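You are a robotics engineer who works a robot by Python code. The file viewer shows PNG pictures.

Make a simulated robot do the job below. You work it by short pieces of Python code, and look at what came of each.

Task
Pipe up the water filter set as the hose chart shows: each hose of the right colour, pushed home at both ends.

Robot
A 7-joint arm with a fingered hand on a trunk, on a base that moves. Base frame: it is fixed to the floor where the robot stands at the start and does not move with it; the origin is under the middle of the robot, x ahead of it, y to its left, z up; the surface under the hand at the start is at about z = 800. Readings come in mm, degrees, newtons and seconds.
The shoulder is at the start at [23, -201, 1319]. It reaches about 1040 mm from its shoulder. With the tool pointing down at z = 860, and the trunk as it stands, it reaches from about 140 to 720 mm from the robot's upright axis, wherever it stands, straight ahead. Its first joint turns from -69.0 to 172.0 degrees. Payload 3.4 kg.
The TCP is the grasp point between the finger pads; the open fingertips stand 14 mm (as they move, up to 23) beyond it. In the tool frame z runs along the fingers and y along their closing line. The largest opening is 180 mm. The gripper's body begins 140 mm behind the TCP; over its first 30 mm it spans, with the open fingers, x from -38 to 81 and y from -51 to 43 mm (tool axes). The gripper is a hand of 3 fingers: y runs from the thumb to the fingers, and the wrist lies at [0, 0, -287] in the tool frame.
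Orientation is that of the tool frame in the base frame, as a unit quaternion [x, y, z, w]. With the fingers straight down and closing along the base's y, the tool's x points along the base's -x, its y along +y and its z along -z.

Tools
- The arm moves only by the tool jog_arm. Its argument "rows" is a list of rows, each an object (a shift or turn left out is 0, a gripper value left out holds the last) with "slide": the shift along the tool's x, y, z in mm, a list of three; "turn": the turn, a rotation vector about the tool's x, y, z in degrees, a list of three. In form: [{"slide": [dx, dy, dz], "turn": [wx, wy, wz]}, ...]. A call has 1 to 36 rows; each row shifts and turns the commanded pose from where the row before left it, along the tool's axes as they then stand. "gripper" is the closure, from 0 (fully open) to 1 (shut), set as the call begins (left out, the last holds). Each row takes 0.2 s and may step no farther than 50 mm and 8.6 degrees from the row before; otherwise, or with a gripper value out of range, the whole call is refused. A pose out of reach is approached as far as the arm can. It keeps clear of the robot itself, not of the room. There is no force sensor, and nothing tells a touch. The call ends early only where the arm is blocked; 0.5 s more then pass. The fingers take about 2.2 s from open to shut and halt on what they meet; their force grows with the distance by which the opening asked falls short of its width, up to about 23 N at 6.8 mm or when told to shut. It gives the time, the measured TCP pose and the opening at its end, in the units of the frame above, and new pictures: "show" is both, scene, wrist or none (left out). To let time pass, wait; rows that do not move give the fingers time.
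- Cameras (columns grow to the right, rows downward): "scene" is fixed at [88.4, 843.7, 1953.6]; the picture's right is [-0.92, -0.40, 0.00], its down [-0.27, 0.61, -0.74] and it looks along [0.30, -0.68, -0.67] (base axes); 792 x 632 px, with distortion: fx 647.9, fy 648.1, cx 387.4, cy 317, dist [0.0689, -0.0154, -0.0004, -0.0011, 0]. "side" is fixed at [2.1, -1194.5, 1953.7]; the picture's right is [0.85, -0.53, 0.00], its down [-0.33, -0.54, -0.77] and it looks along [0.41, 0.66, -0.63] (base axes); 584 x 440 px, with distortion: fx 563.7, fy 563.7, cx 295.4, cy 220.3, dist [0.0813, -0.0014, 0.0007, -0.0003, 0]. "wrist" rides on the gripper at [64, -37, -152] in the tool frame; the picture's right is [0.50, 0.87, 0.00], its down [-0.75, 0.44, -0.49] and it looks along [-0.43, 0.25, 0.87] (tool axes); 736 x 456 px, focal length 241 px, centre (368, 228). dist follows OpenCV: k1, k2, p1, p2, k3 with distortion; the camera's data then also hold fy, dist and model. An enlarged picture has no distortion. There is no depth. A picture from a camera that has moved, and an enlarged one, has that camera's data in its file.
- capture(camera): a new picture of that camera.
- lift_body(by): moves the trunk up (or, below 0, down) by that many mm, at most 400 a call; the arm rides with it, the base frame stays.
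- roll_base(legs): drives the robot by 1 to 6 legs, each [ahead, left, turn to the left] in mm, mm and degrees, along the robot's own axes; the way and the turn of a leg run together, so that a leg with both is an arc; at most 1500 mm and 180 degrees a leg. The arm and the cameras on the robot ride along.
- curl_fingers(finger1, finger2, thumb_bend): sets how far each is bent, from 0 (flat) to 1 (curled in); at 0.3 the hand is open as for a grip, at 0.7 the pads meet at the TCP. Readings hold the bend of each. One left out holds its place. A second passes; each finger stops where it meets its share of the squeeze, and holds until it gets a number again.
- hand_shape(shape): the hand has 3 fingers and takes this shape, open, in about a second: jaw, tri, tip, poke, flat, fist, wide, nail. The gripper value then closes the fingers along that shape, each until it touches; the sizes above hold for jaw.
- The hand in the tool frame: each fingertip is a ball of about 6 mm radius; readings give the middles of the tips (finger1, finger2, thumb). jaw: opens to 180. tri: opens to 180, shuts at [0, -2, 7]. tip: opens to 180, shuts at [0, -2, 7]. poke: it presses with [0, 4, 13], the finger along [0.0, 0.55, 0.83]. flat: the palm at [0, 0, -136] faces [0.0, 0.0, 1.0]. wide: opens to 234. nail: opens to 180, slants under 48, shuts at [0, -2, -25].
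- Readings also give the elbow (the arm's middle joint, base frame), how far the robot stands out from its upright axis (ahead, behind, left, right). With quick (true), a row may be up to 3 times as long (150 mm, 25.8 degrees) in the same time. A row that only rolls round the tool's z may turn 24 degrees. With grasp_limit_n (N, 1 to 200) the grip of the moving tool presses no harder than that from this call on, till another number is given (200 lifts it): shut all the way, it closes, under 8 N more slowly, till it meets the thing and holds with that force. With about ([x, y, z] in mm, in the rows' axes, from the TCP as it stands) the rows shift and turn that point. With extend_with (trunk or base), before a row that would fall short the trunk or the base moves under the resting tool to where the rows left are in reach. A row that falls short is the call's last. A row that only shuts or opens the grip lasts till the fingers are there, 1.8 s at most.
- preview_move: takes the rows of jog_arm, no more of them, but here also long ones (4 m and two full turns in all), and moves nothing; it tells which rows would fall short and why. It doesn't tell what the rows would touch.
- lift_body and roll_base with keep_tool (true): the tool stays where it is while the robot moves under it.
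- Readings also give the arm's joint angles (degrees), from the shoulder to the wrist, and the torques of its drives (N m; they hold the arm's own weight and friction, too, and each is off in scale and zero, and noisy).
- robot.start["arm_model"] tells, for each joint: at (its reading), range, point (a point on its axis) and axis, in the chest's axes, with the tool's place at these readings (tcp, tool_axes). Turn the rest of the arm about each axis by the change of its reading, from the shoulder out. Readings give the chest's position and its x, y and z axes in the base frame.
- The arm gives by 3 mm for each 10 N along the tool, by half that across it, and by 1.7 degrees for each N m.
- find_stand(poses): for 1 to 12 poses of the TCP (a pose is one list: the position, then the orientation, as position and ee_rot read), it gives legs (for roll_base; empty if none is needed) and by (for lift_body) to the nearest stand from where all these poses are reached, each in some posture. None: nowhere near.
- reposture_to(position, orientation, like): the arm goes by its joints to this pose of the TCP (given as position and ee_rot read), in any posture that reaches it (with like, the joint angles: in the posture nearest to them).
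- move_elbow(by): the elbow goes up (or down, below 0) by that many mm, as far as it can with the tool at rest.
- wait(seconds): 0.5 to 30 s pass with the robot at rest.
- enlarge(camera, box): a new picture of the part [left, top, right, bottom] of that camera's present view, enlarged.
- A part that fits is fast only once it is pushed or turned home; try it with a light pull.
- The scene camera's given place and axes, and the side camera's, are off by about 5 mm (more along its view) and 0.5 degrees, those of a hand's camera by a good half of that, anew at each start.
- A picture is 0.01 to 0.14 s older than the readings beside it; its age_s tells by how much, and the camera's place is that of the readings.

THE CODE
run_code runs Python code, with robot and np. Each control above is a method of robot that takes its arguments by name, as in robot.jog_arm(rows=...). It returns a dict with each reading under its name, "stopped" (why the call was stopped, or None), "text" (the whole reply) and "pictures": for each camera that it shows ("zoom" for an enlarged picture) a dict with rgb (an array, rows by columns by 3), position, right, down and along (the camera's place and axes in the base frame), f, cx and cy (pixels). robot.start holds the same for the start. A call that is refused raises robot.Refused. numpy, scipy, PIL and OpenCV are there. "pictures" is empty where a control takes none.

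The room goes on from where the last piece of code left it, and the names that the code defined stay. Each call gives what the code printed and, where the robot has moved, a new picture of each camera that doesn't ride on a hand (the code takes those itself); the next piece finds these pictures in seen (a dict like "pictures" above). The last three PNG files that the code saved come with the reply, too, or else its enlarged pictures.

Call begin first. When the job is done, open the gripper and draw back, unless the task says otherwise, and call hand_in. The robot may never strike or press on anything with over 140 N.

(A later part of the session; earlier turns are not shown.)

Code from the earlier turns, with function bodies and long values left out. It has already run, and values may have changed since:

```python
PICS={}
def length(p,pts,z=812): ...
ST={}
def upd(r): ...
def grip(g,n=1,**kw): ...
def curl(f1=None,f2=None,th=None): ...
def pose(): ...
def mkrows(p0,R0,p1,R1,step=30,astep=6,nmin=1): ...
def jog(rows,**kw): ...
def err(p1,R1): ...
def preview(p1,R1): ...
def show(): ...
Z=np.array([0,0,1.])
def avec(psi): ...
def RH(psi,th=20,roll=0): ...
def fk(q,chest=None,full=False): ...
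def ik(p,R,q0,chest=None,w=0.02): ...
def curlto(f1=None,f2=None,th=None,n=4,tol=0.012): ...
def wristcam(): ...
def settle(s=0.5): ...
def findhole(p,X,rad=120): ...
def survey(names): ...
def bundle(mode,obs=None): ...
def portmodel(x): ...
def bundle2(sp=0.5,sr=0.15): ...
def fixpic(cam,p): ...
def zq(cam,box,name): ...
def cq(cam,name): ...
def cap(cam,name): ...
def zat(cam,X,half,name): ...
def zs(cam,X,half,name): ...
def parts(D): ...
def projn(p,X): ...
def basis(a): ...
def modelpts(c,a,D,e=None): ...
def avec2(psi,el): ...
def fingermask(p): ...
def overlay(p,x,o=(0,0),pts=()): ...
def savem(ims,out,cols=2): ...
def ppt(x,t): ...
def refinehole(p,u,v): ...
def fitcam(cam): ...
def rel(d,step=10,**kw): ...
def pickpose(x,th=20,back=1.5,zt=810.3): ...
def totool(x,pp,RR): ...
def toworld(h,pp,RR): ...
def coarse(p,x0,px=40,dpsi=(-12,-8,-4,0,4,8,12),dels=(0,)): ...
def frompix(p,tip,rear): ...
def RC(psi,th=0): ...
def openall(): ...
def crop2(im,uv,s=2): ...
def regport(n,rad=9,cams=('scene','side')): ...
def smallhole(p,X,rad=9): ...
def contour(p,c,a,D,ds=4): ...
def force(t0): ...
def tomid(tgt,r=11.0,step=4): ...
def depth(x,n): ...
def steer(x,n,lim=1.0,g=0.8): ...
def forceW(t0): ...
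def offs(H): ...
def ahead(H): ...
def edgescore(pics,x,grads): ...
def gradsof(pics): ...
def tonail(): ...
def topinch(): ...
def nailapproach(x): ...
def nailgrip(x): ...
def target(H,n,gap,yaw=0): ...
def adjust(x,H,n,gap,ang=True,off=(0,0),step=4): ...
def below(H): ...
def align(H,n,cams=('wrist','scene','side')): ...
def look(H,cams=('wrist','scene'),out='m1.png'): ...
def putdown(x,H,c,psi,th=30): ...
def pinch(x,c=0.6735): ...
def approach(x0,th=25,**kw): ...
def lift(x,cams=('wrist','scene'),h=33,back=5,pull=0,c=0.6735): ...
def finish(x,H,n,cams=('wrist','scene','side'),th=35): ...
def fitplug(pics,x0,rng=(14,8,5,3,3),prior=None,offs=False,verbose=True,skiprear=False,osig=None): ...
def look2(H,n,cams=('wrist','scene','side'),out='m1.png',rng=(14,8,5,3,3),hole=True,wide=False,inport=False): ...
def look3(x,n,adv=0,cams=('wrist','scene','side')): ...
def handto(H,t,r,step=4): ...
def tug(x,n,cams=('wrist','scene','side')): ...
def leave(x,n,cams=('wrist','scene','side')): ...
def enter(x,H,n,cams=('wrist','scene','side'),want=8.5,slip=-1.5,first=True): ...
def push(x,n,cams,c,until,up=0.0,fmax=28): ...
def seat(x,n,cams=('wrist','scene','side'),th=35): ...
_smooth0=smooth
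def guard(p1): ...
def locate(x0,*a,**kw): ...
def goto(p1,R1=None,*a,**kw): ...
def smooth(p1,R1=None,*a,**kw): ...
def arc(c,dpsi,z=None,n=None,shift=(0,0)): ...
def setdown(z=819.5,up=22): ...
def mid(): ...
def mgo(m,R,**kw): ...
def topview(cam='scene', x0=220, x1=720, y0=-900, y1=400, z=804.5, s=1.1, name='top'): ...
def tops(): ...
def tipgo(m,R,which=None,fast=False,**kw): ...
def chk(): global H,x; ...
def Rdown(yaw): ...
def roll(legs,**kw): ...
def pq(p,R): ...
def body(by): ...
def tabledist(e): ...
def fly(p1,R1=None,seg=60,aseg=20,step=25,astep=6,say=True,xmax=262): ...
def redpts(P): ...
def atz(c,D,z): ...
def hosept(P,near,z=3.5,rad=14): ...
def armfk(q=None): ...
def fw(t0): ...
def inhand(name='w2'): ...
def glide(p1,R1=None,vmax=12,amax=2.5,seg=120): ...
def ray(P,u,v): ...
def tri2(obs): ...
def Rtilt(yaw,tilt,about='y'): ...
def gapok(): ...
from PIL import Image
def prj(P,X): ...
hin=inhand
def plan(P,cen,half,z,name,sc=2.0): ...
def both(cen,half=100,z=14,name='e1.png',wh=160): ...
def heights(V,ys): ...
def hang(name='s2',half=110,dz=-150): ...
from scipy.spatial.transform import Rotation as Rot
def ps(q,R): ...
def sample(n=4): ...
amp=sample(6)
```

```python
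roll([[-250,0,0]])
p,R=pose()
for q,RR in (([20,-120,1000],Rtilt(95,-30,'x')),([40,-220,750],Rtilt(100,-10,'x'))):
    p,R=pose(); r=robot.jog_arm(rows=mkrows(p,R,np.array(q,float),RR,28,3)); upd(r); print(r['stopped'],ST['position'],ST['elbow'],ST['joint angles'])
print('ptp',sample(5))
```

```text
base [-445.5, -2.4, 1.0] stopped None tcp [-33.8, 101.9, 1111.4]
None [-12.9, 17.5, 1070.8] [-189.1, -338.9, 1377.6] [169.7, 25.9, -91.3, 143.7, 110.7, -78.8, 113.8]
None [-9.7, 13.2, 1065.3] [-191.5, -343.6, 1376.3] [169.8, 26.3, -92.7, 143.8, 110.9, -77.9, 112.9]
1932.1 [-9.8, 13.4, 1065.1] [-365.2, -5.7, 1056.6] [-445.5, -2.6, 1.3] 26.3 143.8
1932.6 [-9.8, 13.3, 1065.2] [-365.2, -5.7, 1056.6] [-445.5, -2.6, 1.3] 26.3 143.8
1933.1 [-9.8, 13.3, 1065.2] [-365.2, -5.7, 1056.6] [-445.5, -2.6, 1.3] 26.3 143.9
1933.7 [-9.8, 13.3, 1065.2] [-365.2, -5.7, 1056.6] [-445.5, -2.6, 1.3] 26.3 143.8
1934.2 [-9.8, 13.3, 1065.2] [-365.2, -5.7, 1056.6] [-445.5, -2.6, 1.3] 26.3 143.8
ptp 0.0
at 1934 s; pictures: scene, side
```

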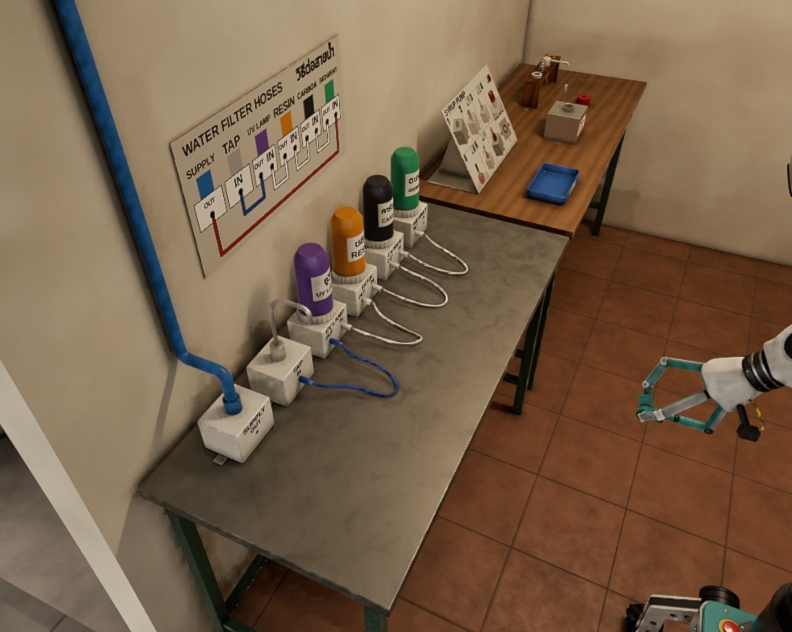

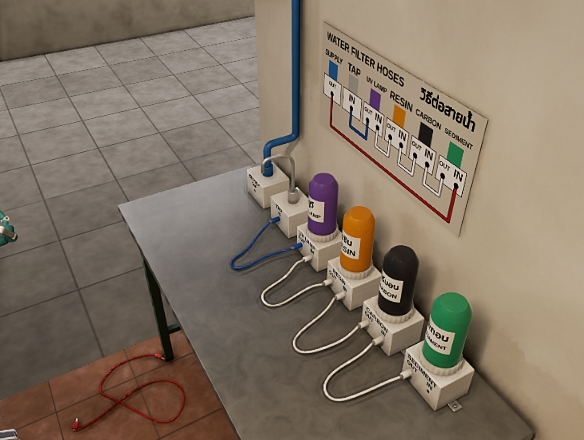

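```python
p,R=pose()
glide([70,-20,1050],R,vmax=12)
r=robot.move_elbow(by=-300); upd(r); print(r['stopped'],ST['elbow'],ST['joint angles'],ST['chest position'])
P=zat('side',np.array([150,150,5.]),95,'s3'); plan(P,(150,150),300,4,'e1.png',sc=1.4)
```

```text
[  70.  -21. 1049.] elbow [-101. -384. 1287.] 606 [149.  34. -90. 142.  95. -89. 106.] gap 0.0
None [-12.9, -355.4, 1170.3] [123.1, 28.5, -64.5, 141.8, 89.5, -114.4, 107.2] [-363.3, -5.2, 1051.0]
at 1938 s; pictures: scene, side, e1.png
```

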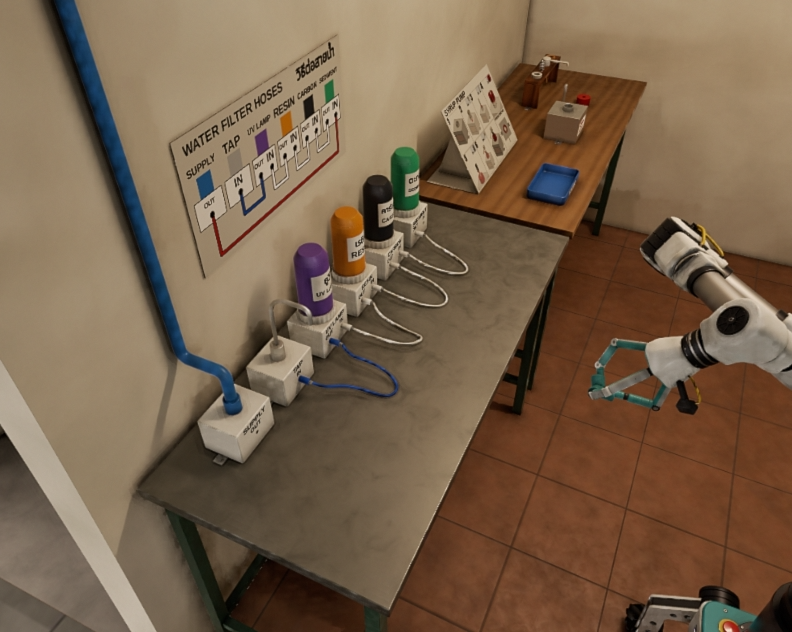

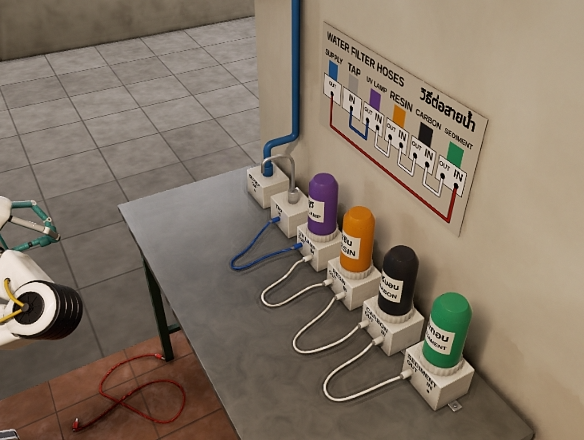

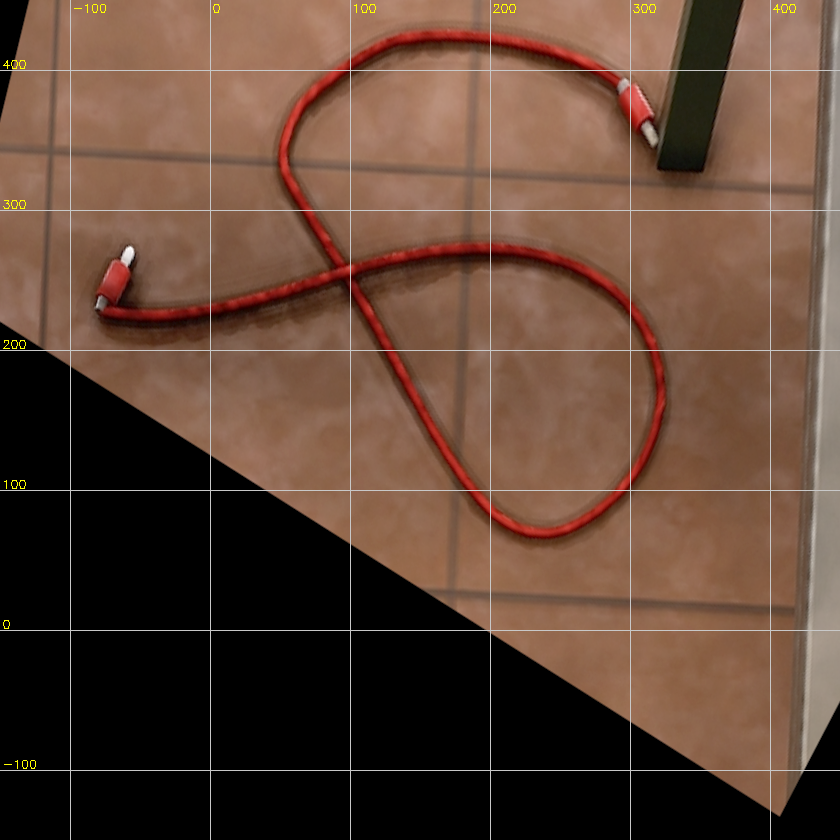

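```python
for q,RR in (([110,-120,850],Rtilt(95,-40,'x')),([90,-200,620],Rtilt(100,-20,'x')),([40,-220,450],Rdown(105))):
    glide(q,RR,vmax=16,seg=150)
settle(0.5); print(ST['chest position'],ST['stands out'],ST['trunk travel left (down, up)'])
```

```text
Traceback (most recent call last):
  File "code205", line 2, in <module>
    glide(q,RR,vmax=16,seg=150)
    ~~~~~^^^^^^^^^^^^^^^^^^^^^^
  File "code165", line 4, in glide
    if 'every row' not in t: raise RuntimeError('NOT IN REACH '+t[:500])
                             ^^^^^^^^^^^^^^^^^^^^^^^^^^^^^^^^^^^^^^^^^^^
RuntimeError: NOT IN REACH would fall short: row 1, 2, 3 (row 1: joint 4, 6 at its end (1 is at the shoulder); short by 55.0 mm and 1.0 degrees; another posture of the arm reaches the last pose; with extend_with the robot looks for a place from which the rows are in reach)
fingertips at the last pose, as now bent (base frame): [[96.0, -119.0, 872.0], [96.0, -127.0, 871.0], [91.0, -123.0, 868.0]]
at 1938 s; pictures: scene, side
```

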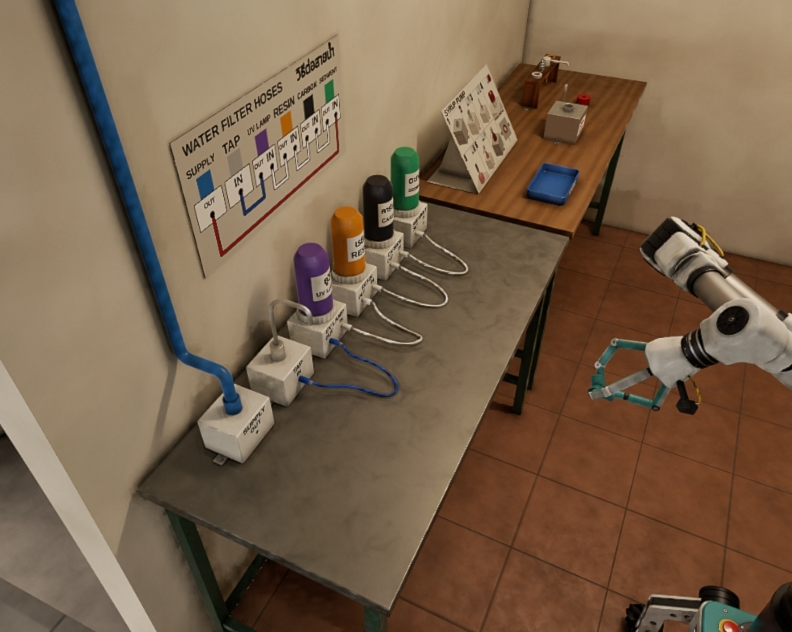

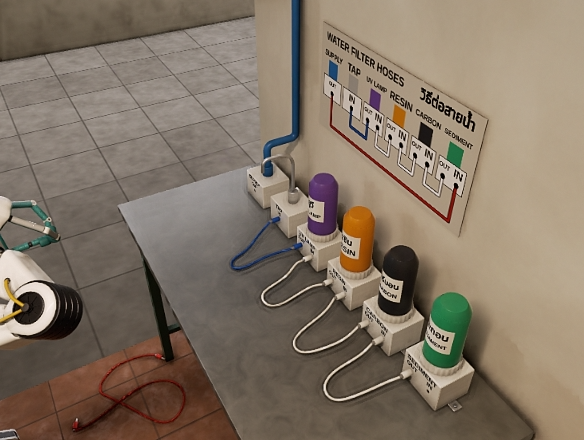

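```python
def tryg(q,RR,**kw):
    t=preview(np.array(q,float),RR)['text']
    if 'every row' in t: glide(q,RR,**kw); return True
    print('no',q,t[:200]); return False
tryg([200,-100,1020],Rtilt(92,-40,'x'),vmax=16,seg=150) and tryg([170,-150,900],Rtilt(95,-25,'x'),vmax=16,seg=150) and tryg([110,-200,700],Rtilt(100,-15,'x'),vmax=16,seg=150) and tryg([40,-220,450],Rdown(105),vmax=16,seg=150)
settle(0.5); print(ST['chest position'],ST['stands out'],ST['trunk travel left (down, up)'])
```

```text
[ 200. -101. 1020.] elbow [ -71. -449. 1155.] 484 [125.  46. -84. 133.  74. -93.  85.] gap 0.0
[ 169. -148.  900.] elbow [ -93. -490. 1100.] 461 [115.  54. -86. 135.  79. -89.  77.] gap 0.0
[ 109. -200.  698.] elbow [-145. -530. 1018.] 456 [ 98.  64. -99. 138.  62. -76.  69.] gap 0.0
[  41. -220.  450.] elbow [-123. -491.  926.] 401 [  78.   54. -112.  117.   52.  -62.   63.] gap 0.0
[-364.0, -7.1, 1054.5] [541.0, 277.0, 270.0, 577.0] [-161.0, 381.0]
at 1958 s; pictures: scene, side
```

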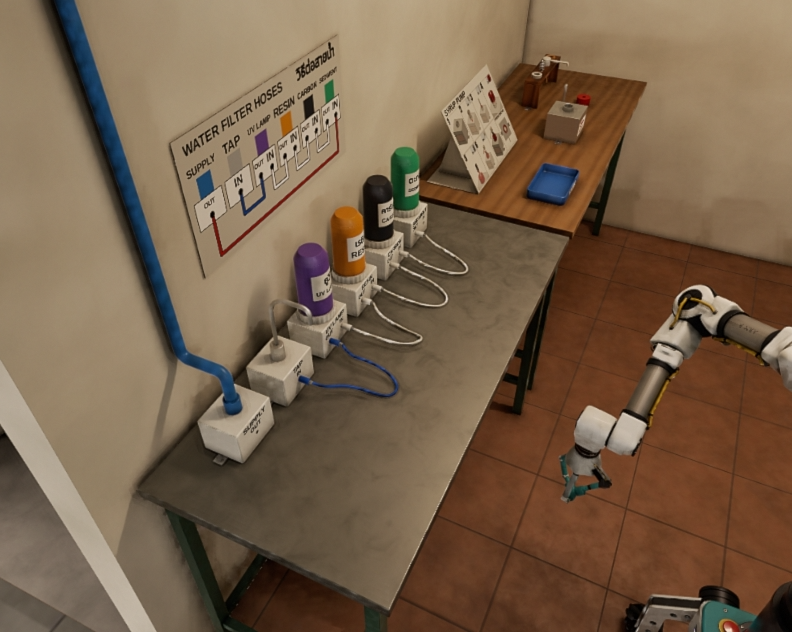

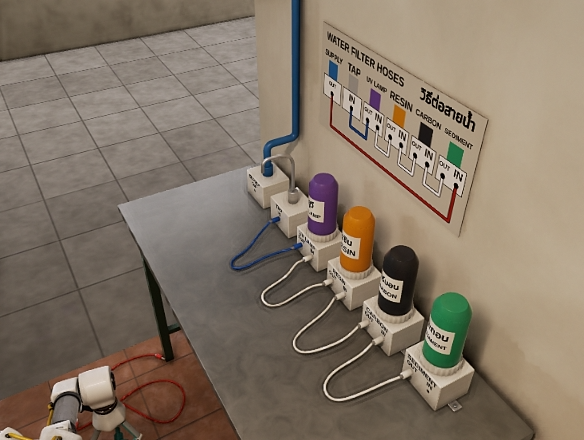

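```python
r=robot.move_elbow(by=-300); upd(r); print(r['stopped'],ST['elbow'],ST['joint angles'])
glide([-30,-220,380],Rdown(105),vmax=16,seg=150)
roll([[75,22,0]]); roll([[0,0,39]]); settle(1.0); print(ST['chest position'],ST['elbow'],ST['stands out'])
cap('wrist','w1')
```

```text
None [-318.6, -276.1, 669.1] [14.2, 12.0, -15.7, 109.9, 11.8, -105.5, 5.9]
[ -30. -221.  380.] elbow [-390. -279.  676.] 663 [  3.  13. -17. 109.   8. -94.   6.] gap 0.0
base [-370.1, 19.1, 1.3] stopped None tcp [44.7, -201.1, 377.7]
base [-366.4, 17.0, 40.7] stopped None tcp [90.3, 112.5, 378.6]
[-307.5, 67.9, 1055.6] [-150.6, -160.3, 673.4] [472.0, 285.0, 263.0, 349.0]
at 1969 s; pictures: scene, side, w1.png
```

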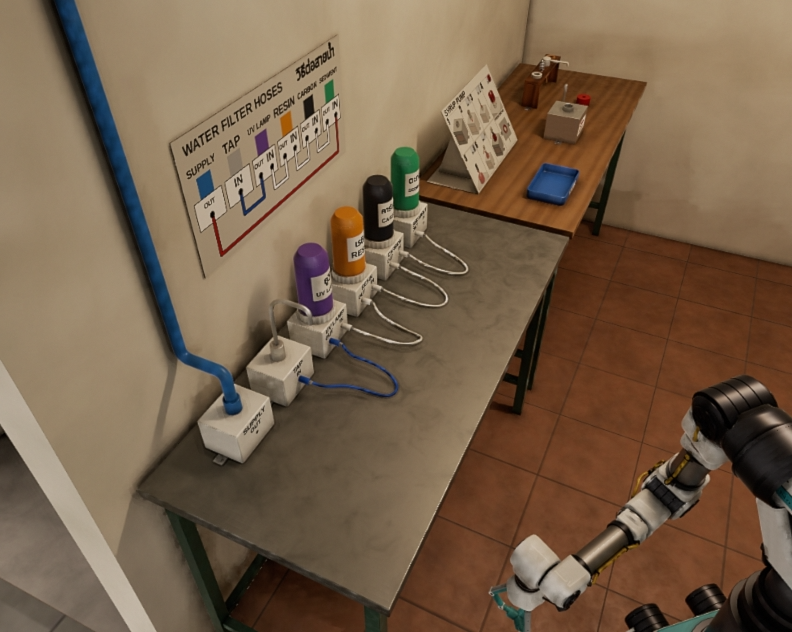

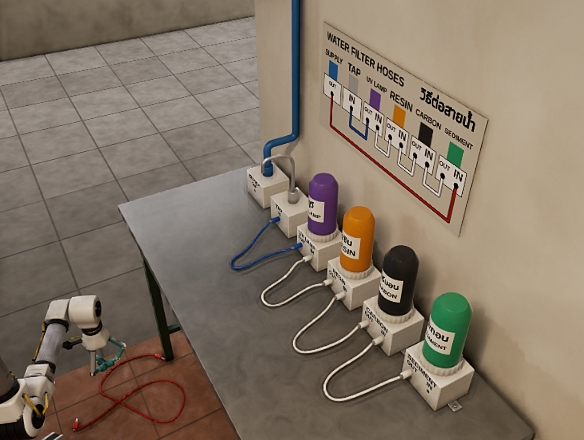

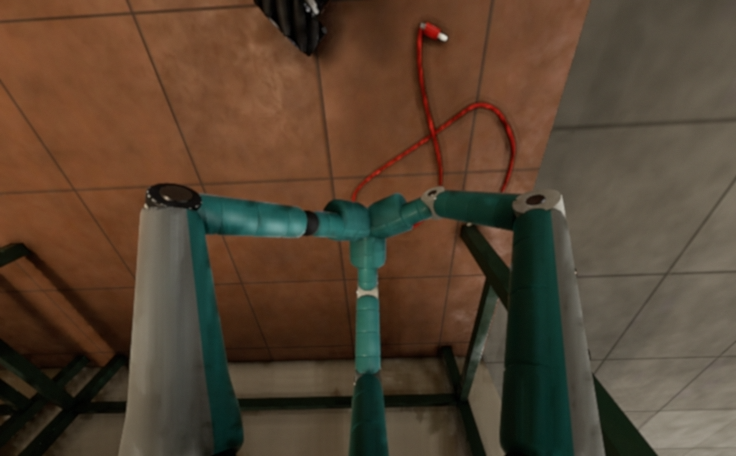

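```python
body(-130); grip(0.55,grasp_limit_n=8)
Rk=Rdown(170); V=[]
for q in ([140,190,110],[140,360,110]):
    glide(q,Rk,vmax=16,seg=150); settle(0.5)
    V.append(dict(cap('wrist','w1')))
Image.fromarray(np.hstack([plan(v,(120,260),175,8,None,sc=2) for v in V])).save('e1.png')
```

```text
trunk [-32.0, 511.0] None [91.8, 113.4, 250.4] [-144.8, -169.2, 556.3]
[140. 191. 109.] elbow [-53. -85. 539.] 399 [ 26.  15. -29.  82.  12. -72. -12.] gap 80.8
[139. 361. 112.] elbow [-32.  76. 550.] 382 [ 45.  -0. -36.  57.   9. -70.  -8.] gap 80.8
at 1982 s; pictures: scene, side, w1.png, e1.png
```

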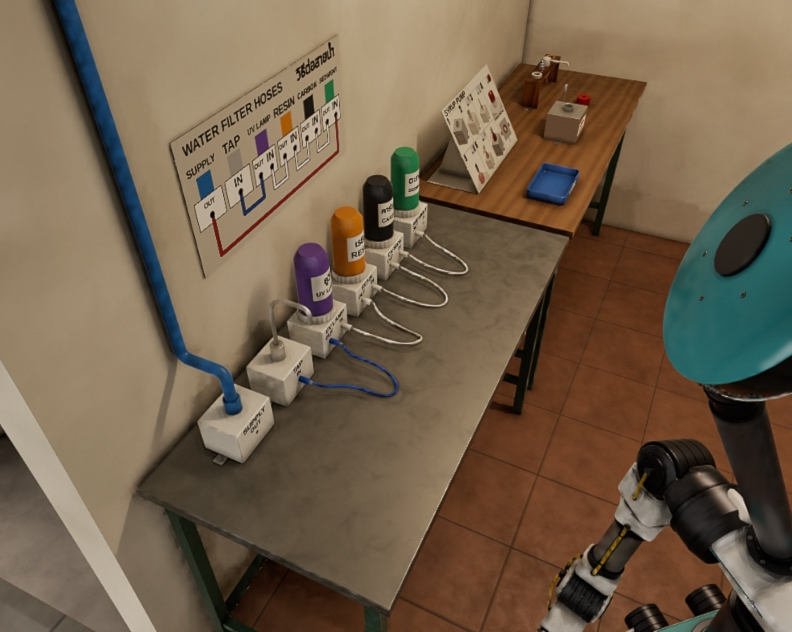

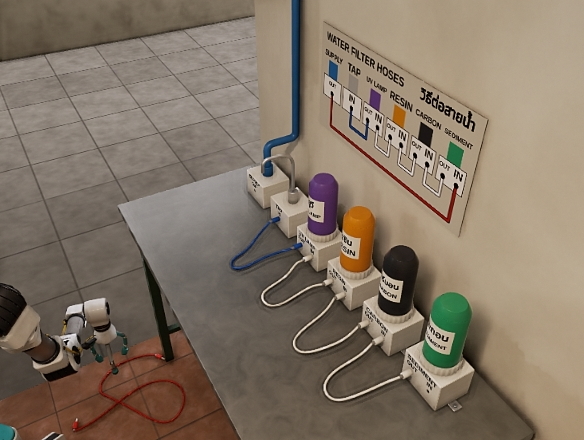

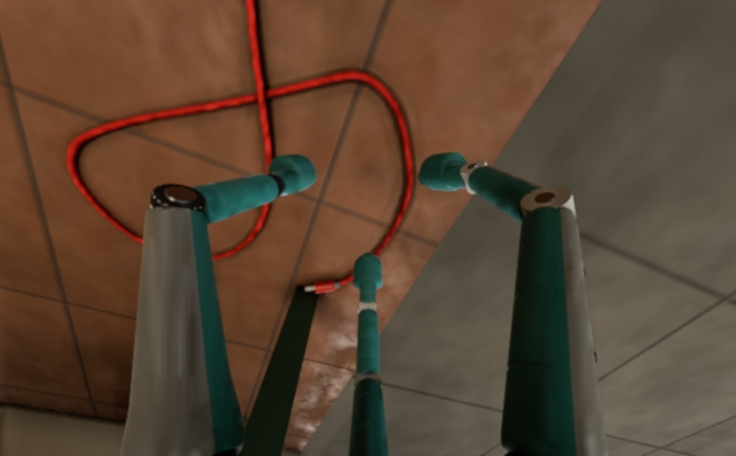

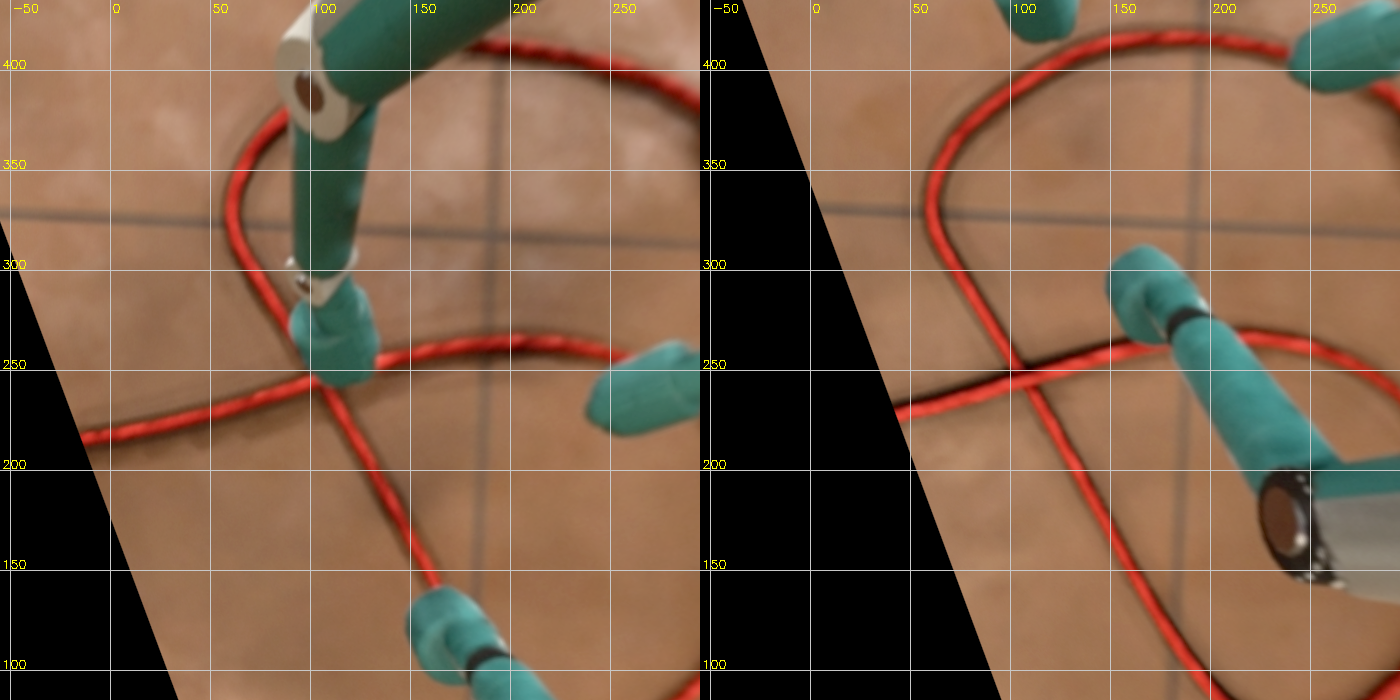

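```python
def hoseline(P,z,xs=(-30,-20,-10,0,10,20,30),w=25):
    p,R=pose(); c,D=redpts(P); X=(atz(c,D,z)-p)@R; out=[]
    for xx in xs:
        s=(abs(X[:,0]-xx)<2.5)&(abs(X[:,1]+3)<w)
        if s.sum()>2: out.append((xx,np.median(X[s,1])))
    out=np.array(out); k=np.polyfit(out[:,0],out[:,1],1); print('hose y0 %.1f slope %.0f'%(k[1],np.degrees(np.arctan(k[0]))),np.round(out[:,1],1)); return k
Rk=Rdown(187); grip(0.8,grasp_limit_n=8)
for q in ([190,290,-15],[205,317,-15]): print(preview(np.array(q,float),Rdown(208))['text'][:120])
glide([0,225,90],Rk,vmax=16,seg=200); glide([-5,220,25],Rk,vmax=10); settle(0.5)
W=zs('wrist',pose()[0]+Rk@np.array([10,-3,0.]),130,'w2'); k=hoseline(W,6)
```

```text
would fall short: row 3 (row 3: the arm is stretched; short by 41.0 mm and 10.0 degrees; no clear posture reaches the la
would fall short: row 2, 3 (row 2: the arm is stretched; short by 11.0 mm and 3.0 degrees; no clear posture reaches the 
[  1. 225.  88.] elbow [-108.  -84.  535.] 448 [ 21.  10. -42.  82.   1. -69. -14.] gap 35.7
[ -4. 220.  26.] elbow [-107.  -56.  529.] 451 [ 24.   7. -43.  67.   1. -58. -13.] gap 35.7
hose y0 -1.5 slope -2 [-0.2 -0.7 -1.2 -1.7 -2.5 -2.3 -1.6]
at 1991 s; pictures: scene, side, w2.png
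```

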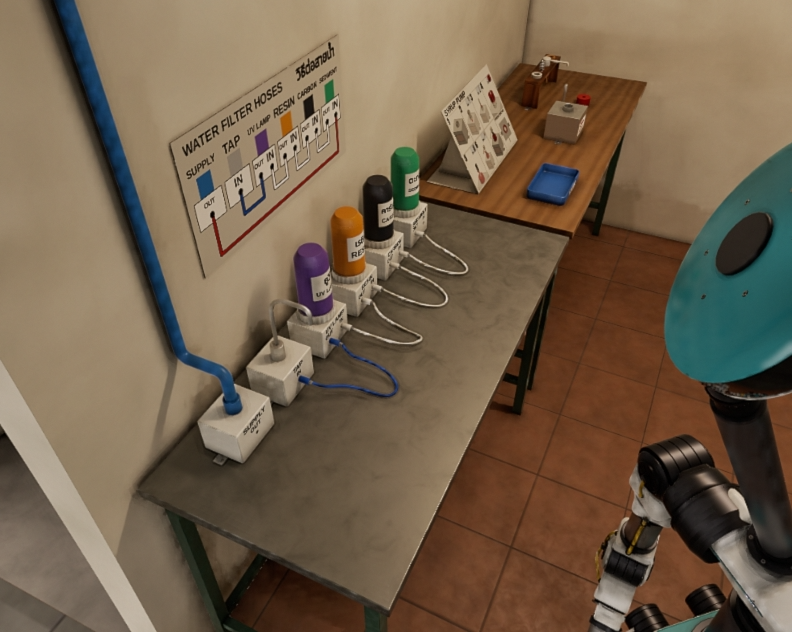

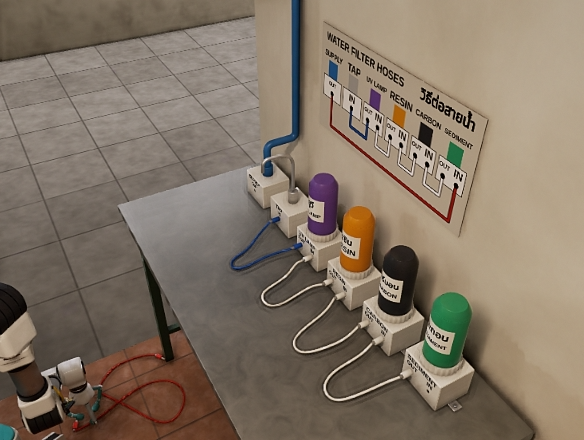

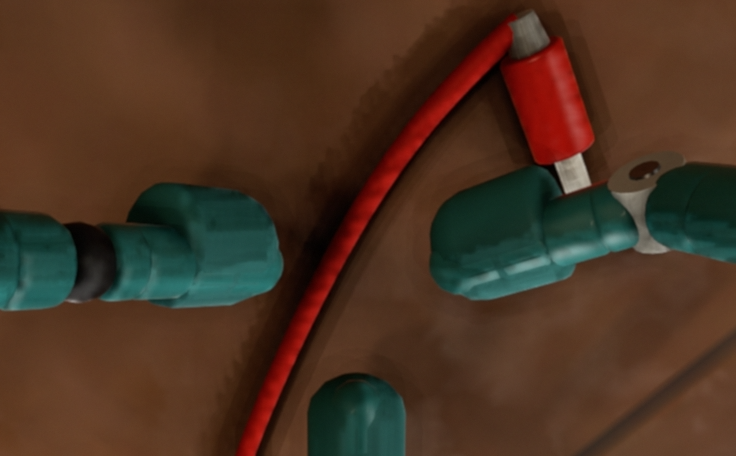

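```python
grip(0.85,grasp_limit_n=8)
p,R=pose(); q=p+R@np.array([-17,k[1]+0.6+4.0,0]); 
_smooth0(np.r_[q[:2],5.],Rk,vmax=6); settle(0.5); t0=np.array(ST['joint torques'])
W=zs('wrist',pose()[0]+Rk@np.array([10,-3,0.]),130,'w2'); k=hoseline(W,6)
_smooth0(np.r_[q[:2],-18.],Rk,vmax=3); settle(0.5); print(ST['position'],fw(t0))
grip(1.0,grasp_limit_n=7); settle(1.5); grip(1.0,grasp_limit_n=10); print(ST['finger_gap'])
rel([0,0,40],step=6); settle(0.5); hin('w0'); cap('wrist','w1')
```

```text
hose y0 -4.3 slope -4 [-2.7 -2.9 -4.1 -5.6 -6.  -6. ]
[12.2, 225.0, -18.1] [ 2.1  3.9 -9.1]
5.2
gap 5.4 ymid -2.5 hose y at z=-26: [-1.62, None, -1.95, -4.46, -5.98] [[6.9, 5.5, -24.3], [-5.1, 4.8, -24.3], [-0.3, -10.1, -25.4]]
at 2003 s; pictures: scene, side, w2.png, w0.png, w1.png
```

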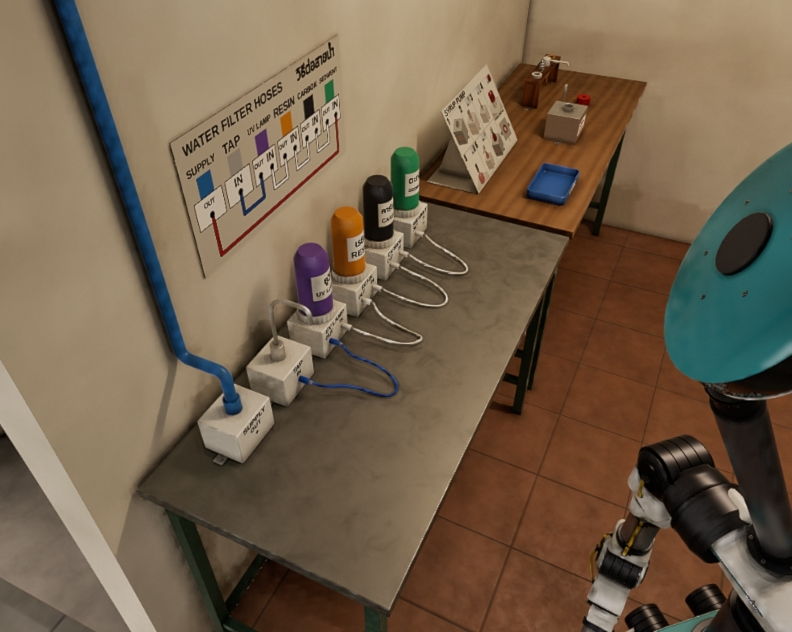

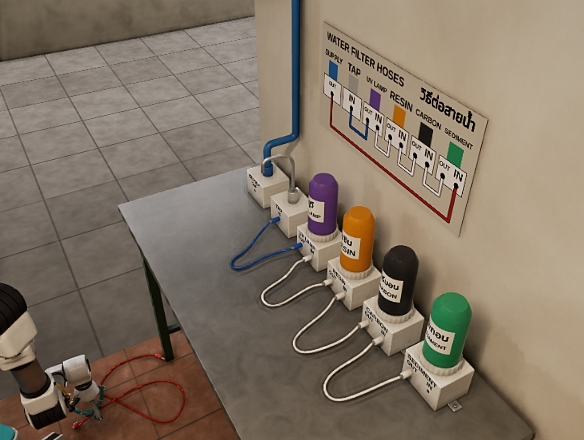

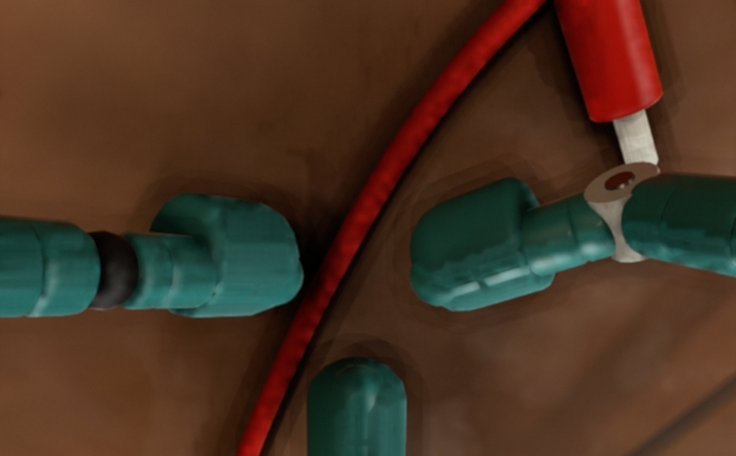

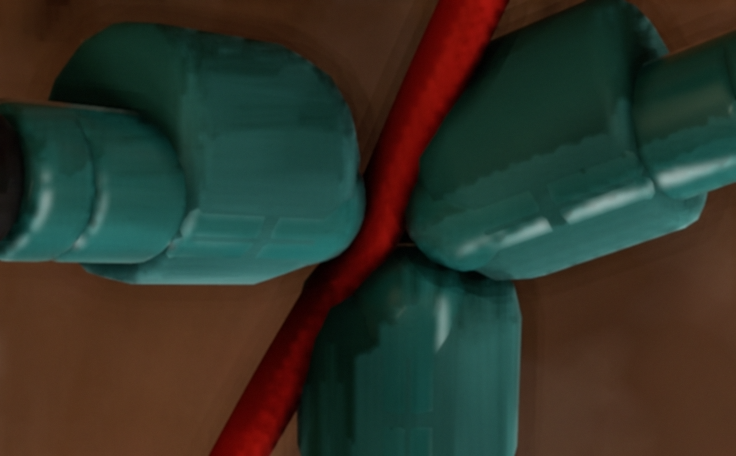

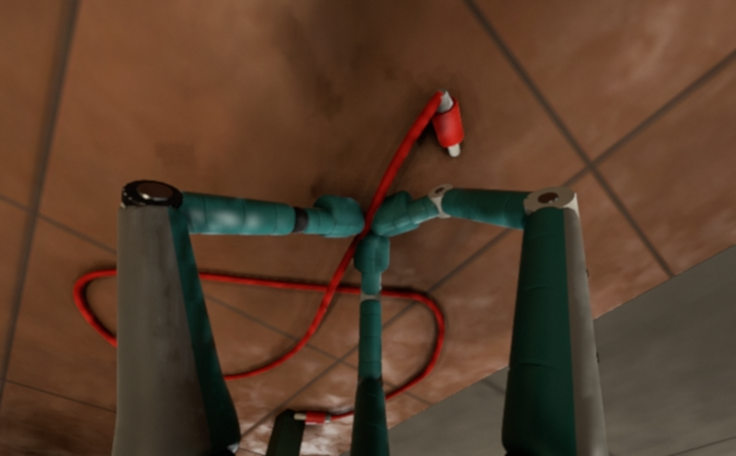

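```python
glide([40,240,110],Rdown(190),vmax=12,seg=200); glide([130,280,130],Rdown(198),vmax=12,seg=200)
roll([[90,0,0]],keep_tool=True); print(ST['finger_gap'])
glide([200,300,110],Rdown(205),vmax=10,seg=200); settle(0.5)
print(preview(np.array([228,315,-15.]),Rdown(208))['text'][:120])
cap('wrist','w1'); P=zat('side',np.array([190,250,5.]),80,'s3'); plan(P,(190,250),250,4,'e1.png',sc=1.6)
```

```text
[ 40. 240. 110.] elbow [-78. -77. 535.] 423 [ 25.  13. -42.  85.   6. -72. -18.] gap 5.4
[130. 282. 129.] elbow [-17. -34. 540.] 371 [ 37.  13. -42.  78.  15. -75. -30.] gap 5.4
base [-299.7, 73.9, 40.7] stopped None tcp [131.0, 280.9, 128.5]
5.4
[200. 299. 110.] elbow [ 59.  -2. 544.] 312 [ 34.  18. -43.  79.  17. -71. -36.] gap 5.4
every row is in reach
fingertips at the last pose, as now bent (base frame): [[220.0, 317.0, 11.0], [231.0, 323.0, 11.0]
at 2015 s; pictures: scene, side, w1.png, e1.png
```

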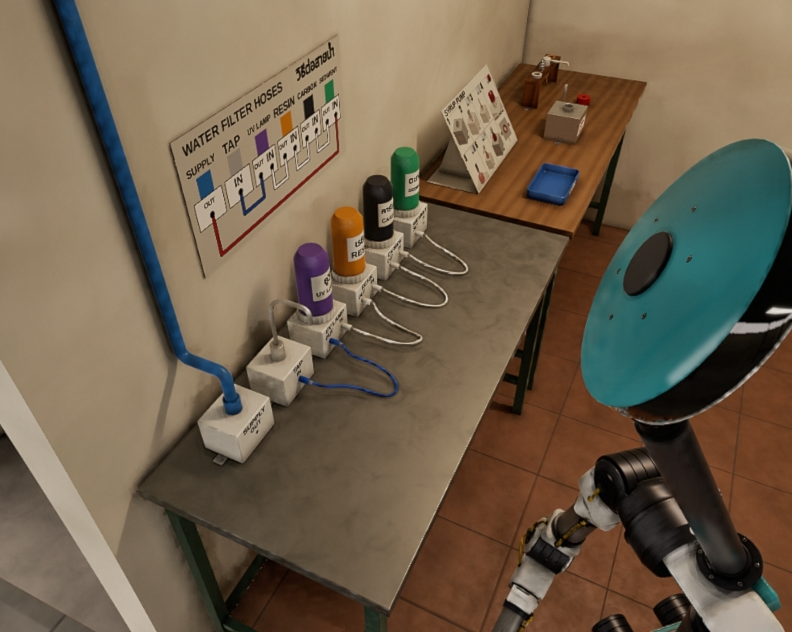

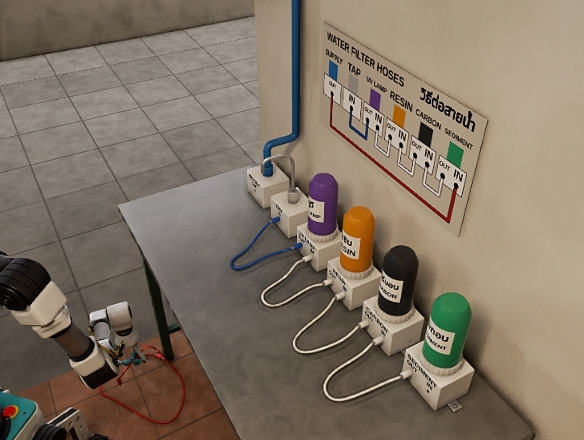

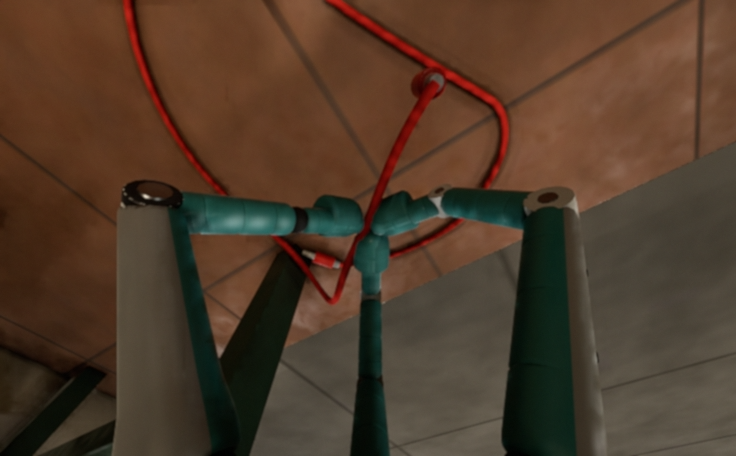

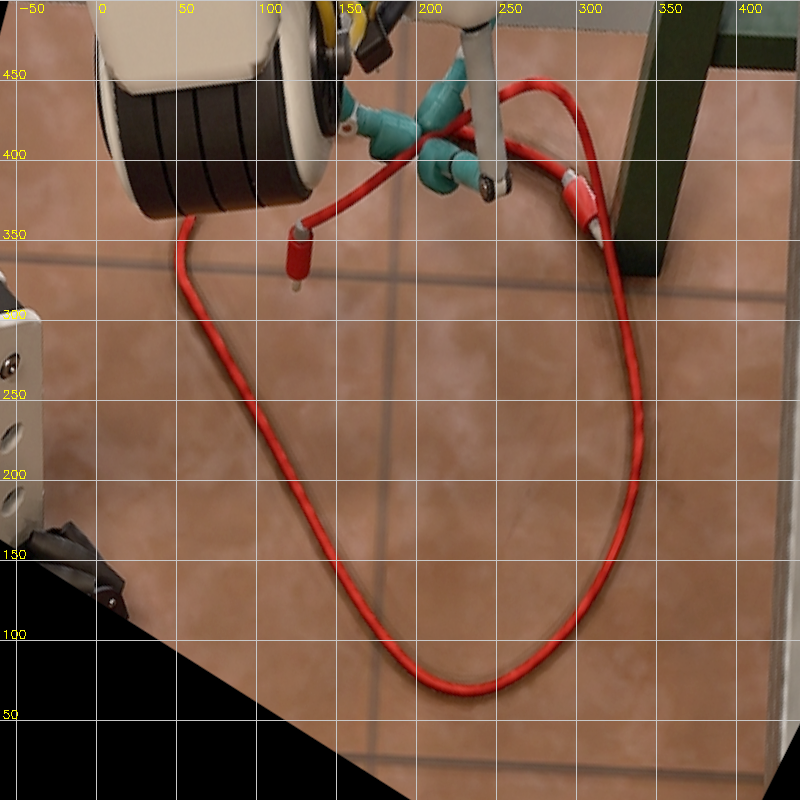

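```python
uv,_=prj(PICS['s3'],[127,358,4]); Rl=tri2([(PICS['w1'],435,80),(PICS['s3'],*uv)]); p,R=pose(); print('relief',Rl,Rl-p)
off=Rl-p; tipz=Rl[2]-52
q=np.array([104,292,0.])-off; q[2]=p[2]-tipz+3
glide(np.r_[q[:2],p[2]-10],R,vmax=8); settle(1.0); glide(q,R,vmax=6); settle(0.5)
a=avec(27)
for d,dz in ((12,-6),(26,-14),(38,-28),(46,-44)):
    _smooth0(q+a*d+Z*dz,R,vmax=5)
print(ST['position'],ST['finger_gap']); settle(0.5)
cap('wrist','w1'); P=zat('side',np.array([190,250,5.]),80,'s3'); plan(P,(190,250),250,4,'e1.png',sc=1.6)
```

```text
relief [124.63 255.7  128.56] [-75.07 -43.5   18.56]
[180. 335. 100.] elbow [ 51.  28. 541.] 321 [ 37.  13. -45.  74.  15. -70. -34.] gap 5.3
[178. 337.  37.] elbow [ 46.  72. 542.] 325 [ 41.   8. -47.  55.  16. -58. -36.] gap 5.3
[218.9, 356.6, -6.0] 5.3
at 2030 s; pictures: scene, side, w1.png, e1.png
```

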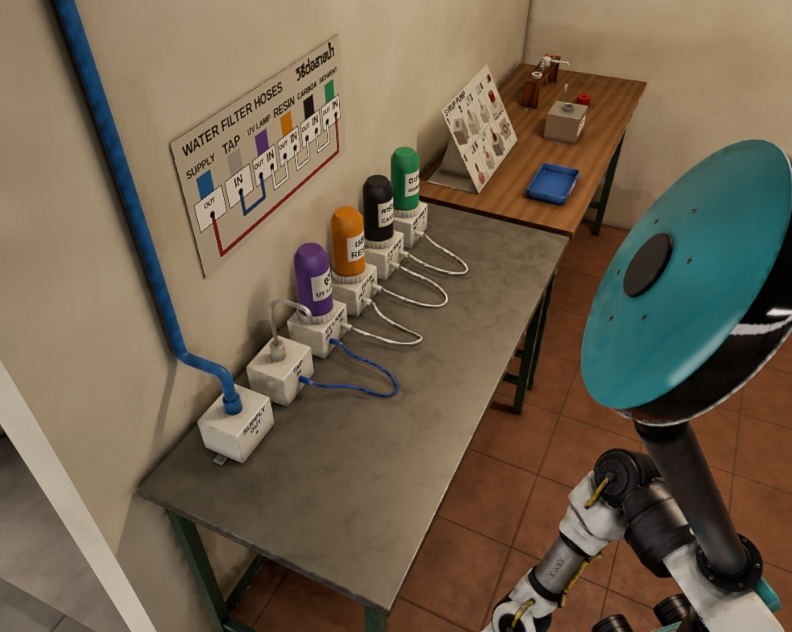

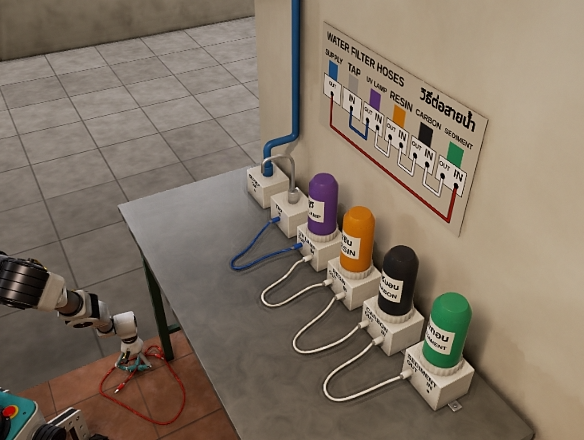

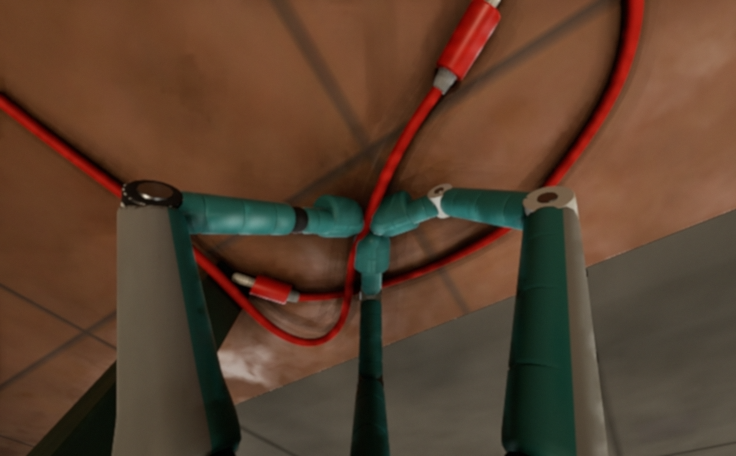

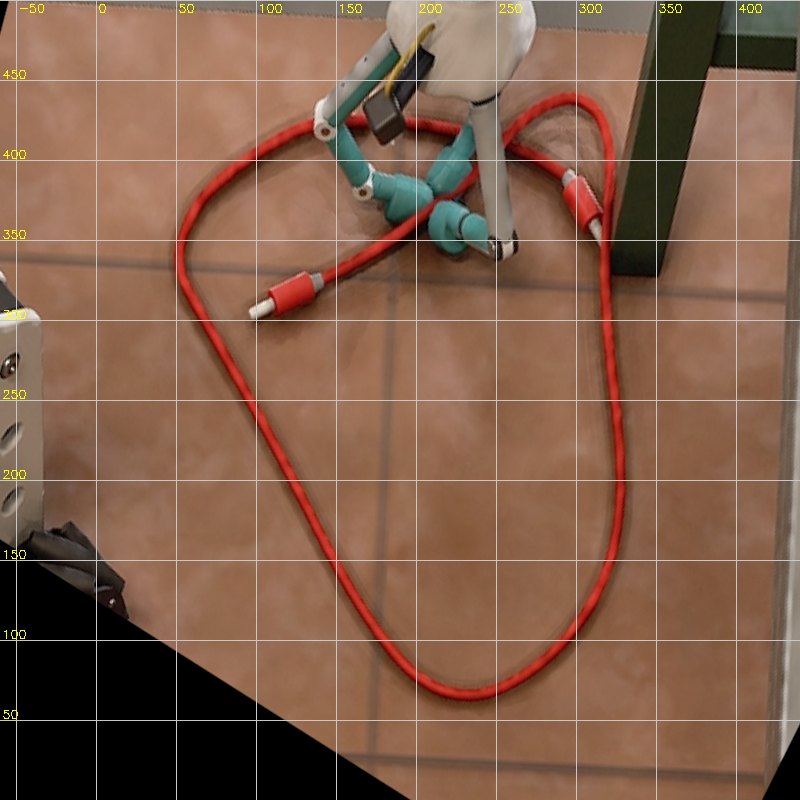

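```python
p,R=pose(); c=np.array([145,318,p[2]])
for dA in (-12,-24,-34):
    Q=Rot.from_euler('z',dA,degrees=True).as_matrix(); _smooth0(c+Q@(p-c),Q@R,vmax=6)
rel([0,0,-6],step=3); print(ST['position'],ST['finger_gap'])
grip(0.88,grasp_limit_n=8); settle(0.5); grip(0.7); settle(0.5); rel([0,0,30],step=6); p,R=pose(); glide([150,230,130],Rdown(150),vmax=14); settle(0.5)
W=cap('wrist','w1'); P=zat('side',np.array([190,250,5.]),80,'s3'); Image.fromarray(np.hstack([plan(P,(190,250),250,4,None,sc=1.5),plan(W,(190,250),250,6,None,sc=1.5)])).save('e1.png')
```

```text
[227.6, 307.8, -11.4] 5.5
Traceback (most recent call last):
  File "code213", line 5, in <module>
    grip(0.88,grasp_limit_n=8); settle(0.5); grip(0.7); settle(0.5); rel([0,0,30],step=6); p,R=pose(); glide([150,230,130],Rdown(150),vmax=14); settle(0.5)
                                                                                                       ~~~~~^^^^^^^^^^^^^^^^^^^^^^^^^^^^^^^^^^
  File "code165", line 11, in glide
    if tabledist(ST['elbow'])<120: raise RuntimeError('elbow near table %s'%ST['elbow'])
                                   ^^^^^^^^^^^^^^^^^^^^^^^^^^^^^^^^^^^^^^^^^^^^^^^^^^^^^
RuntimeError: elbow near table [247.8, -21.6, 666.4]
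at 2048 s; pictures: scene, side
```

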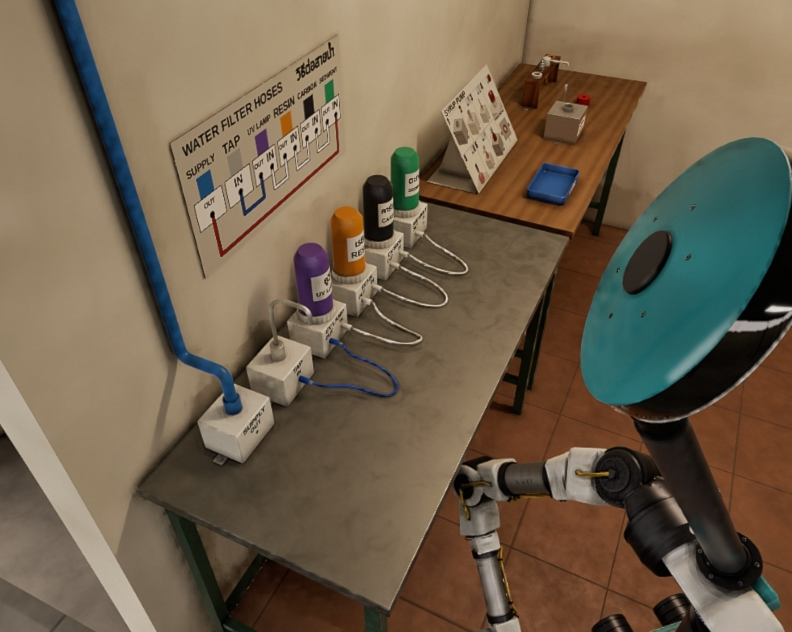

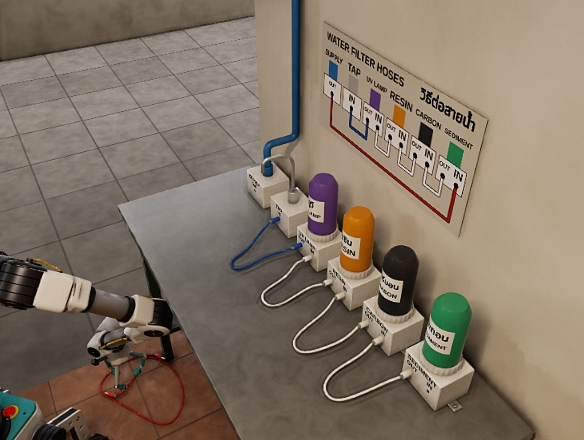

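```python
print(ST['position'],ST['joint angles'],ST['chest position'])
r=robot.move_elbow(by=-60); upd(r); print(r['stopped'],ST['elbow'],ST['joint angles'],tabledist(ST['elbow']))
if ST['elbow'][0]<240:
    r=robot.move_elbow(by=-100); upd(r); print(r['stopped'],ST['elbow'],ST['joint angles'],tabledist(ST['elbow']))
def fmap(name='e1.png',cen=(190,250),half=250):
    W=cap('wrist','w1'); P=zat('side',np.r_[cen,5.],80,'s3'); Image.fromarray(np.hstack([plan(P,cen,half,4,None,sc=375/half),plan(W,cen,half,6,None,sc=375/half)])).save(name)
fmap()
```

```text
[149.8, 230.9, 129.1] [68.6, 41.1, -112.6, 97.3, 29.5, -50.8, 69.4] [-181.2, 174.7, 923.5]
None [165.4, -78.8, 610.6] [44.1, 39.8, -77.4, 96.4, 25.1, -62.3, 48.0] 190.25013575152474
None [-18.9, -69.3, 541.6] [18.5, 16.3, -30.9, 92.8, 8.2, -74.7, 12.4] 370.7392045213563
at 2051 s; pictures: scene, side, w1.png, e1.png
```

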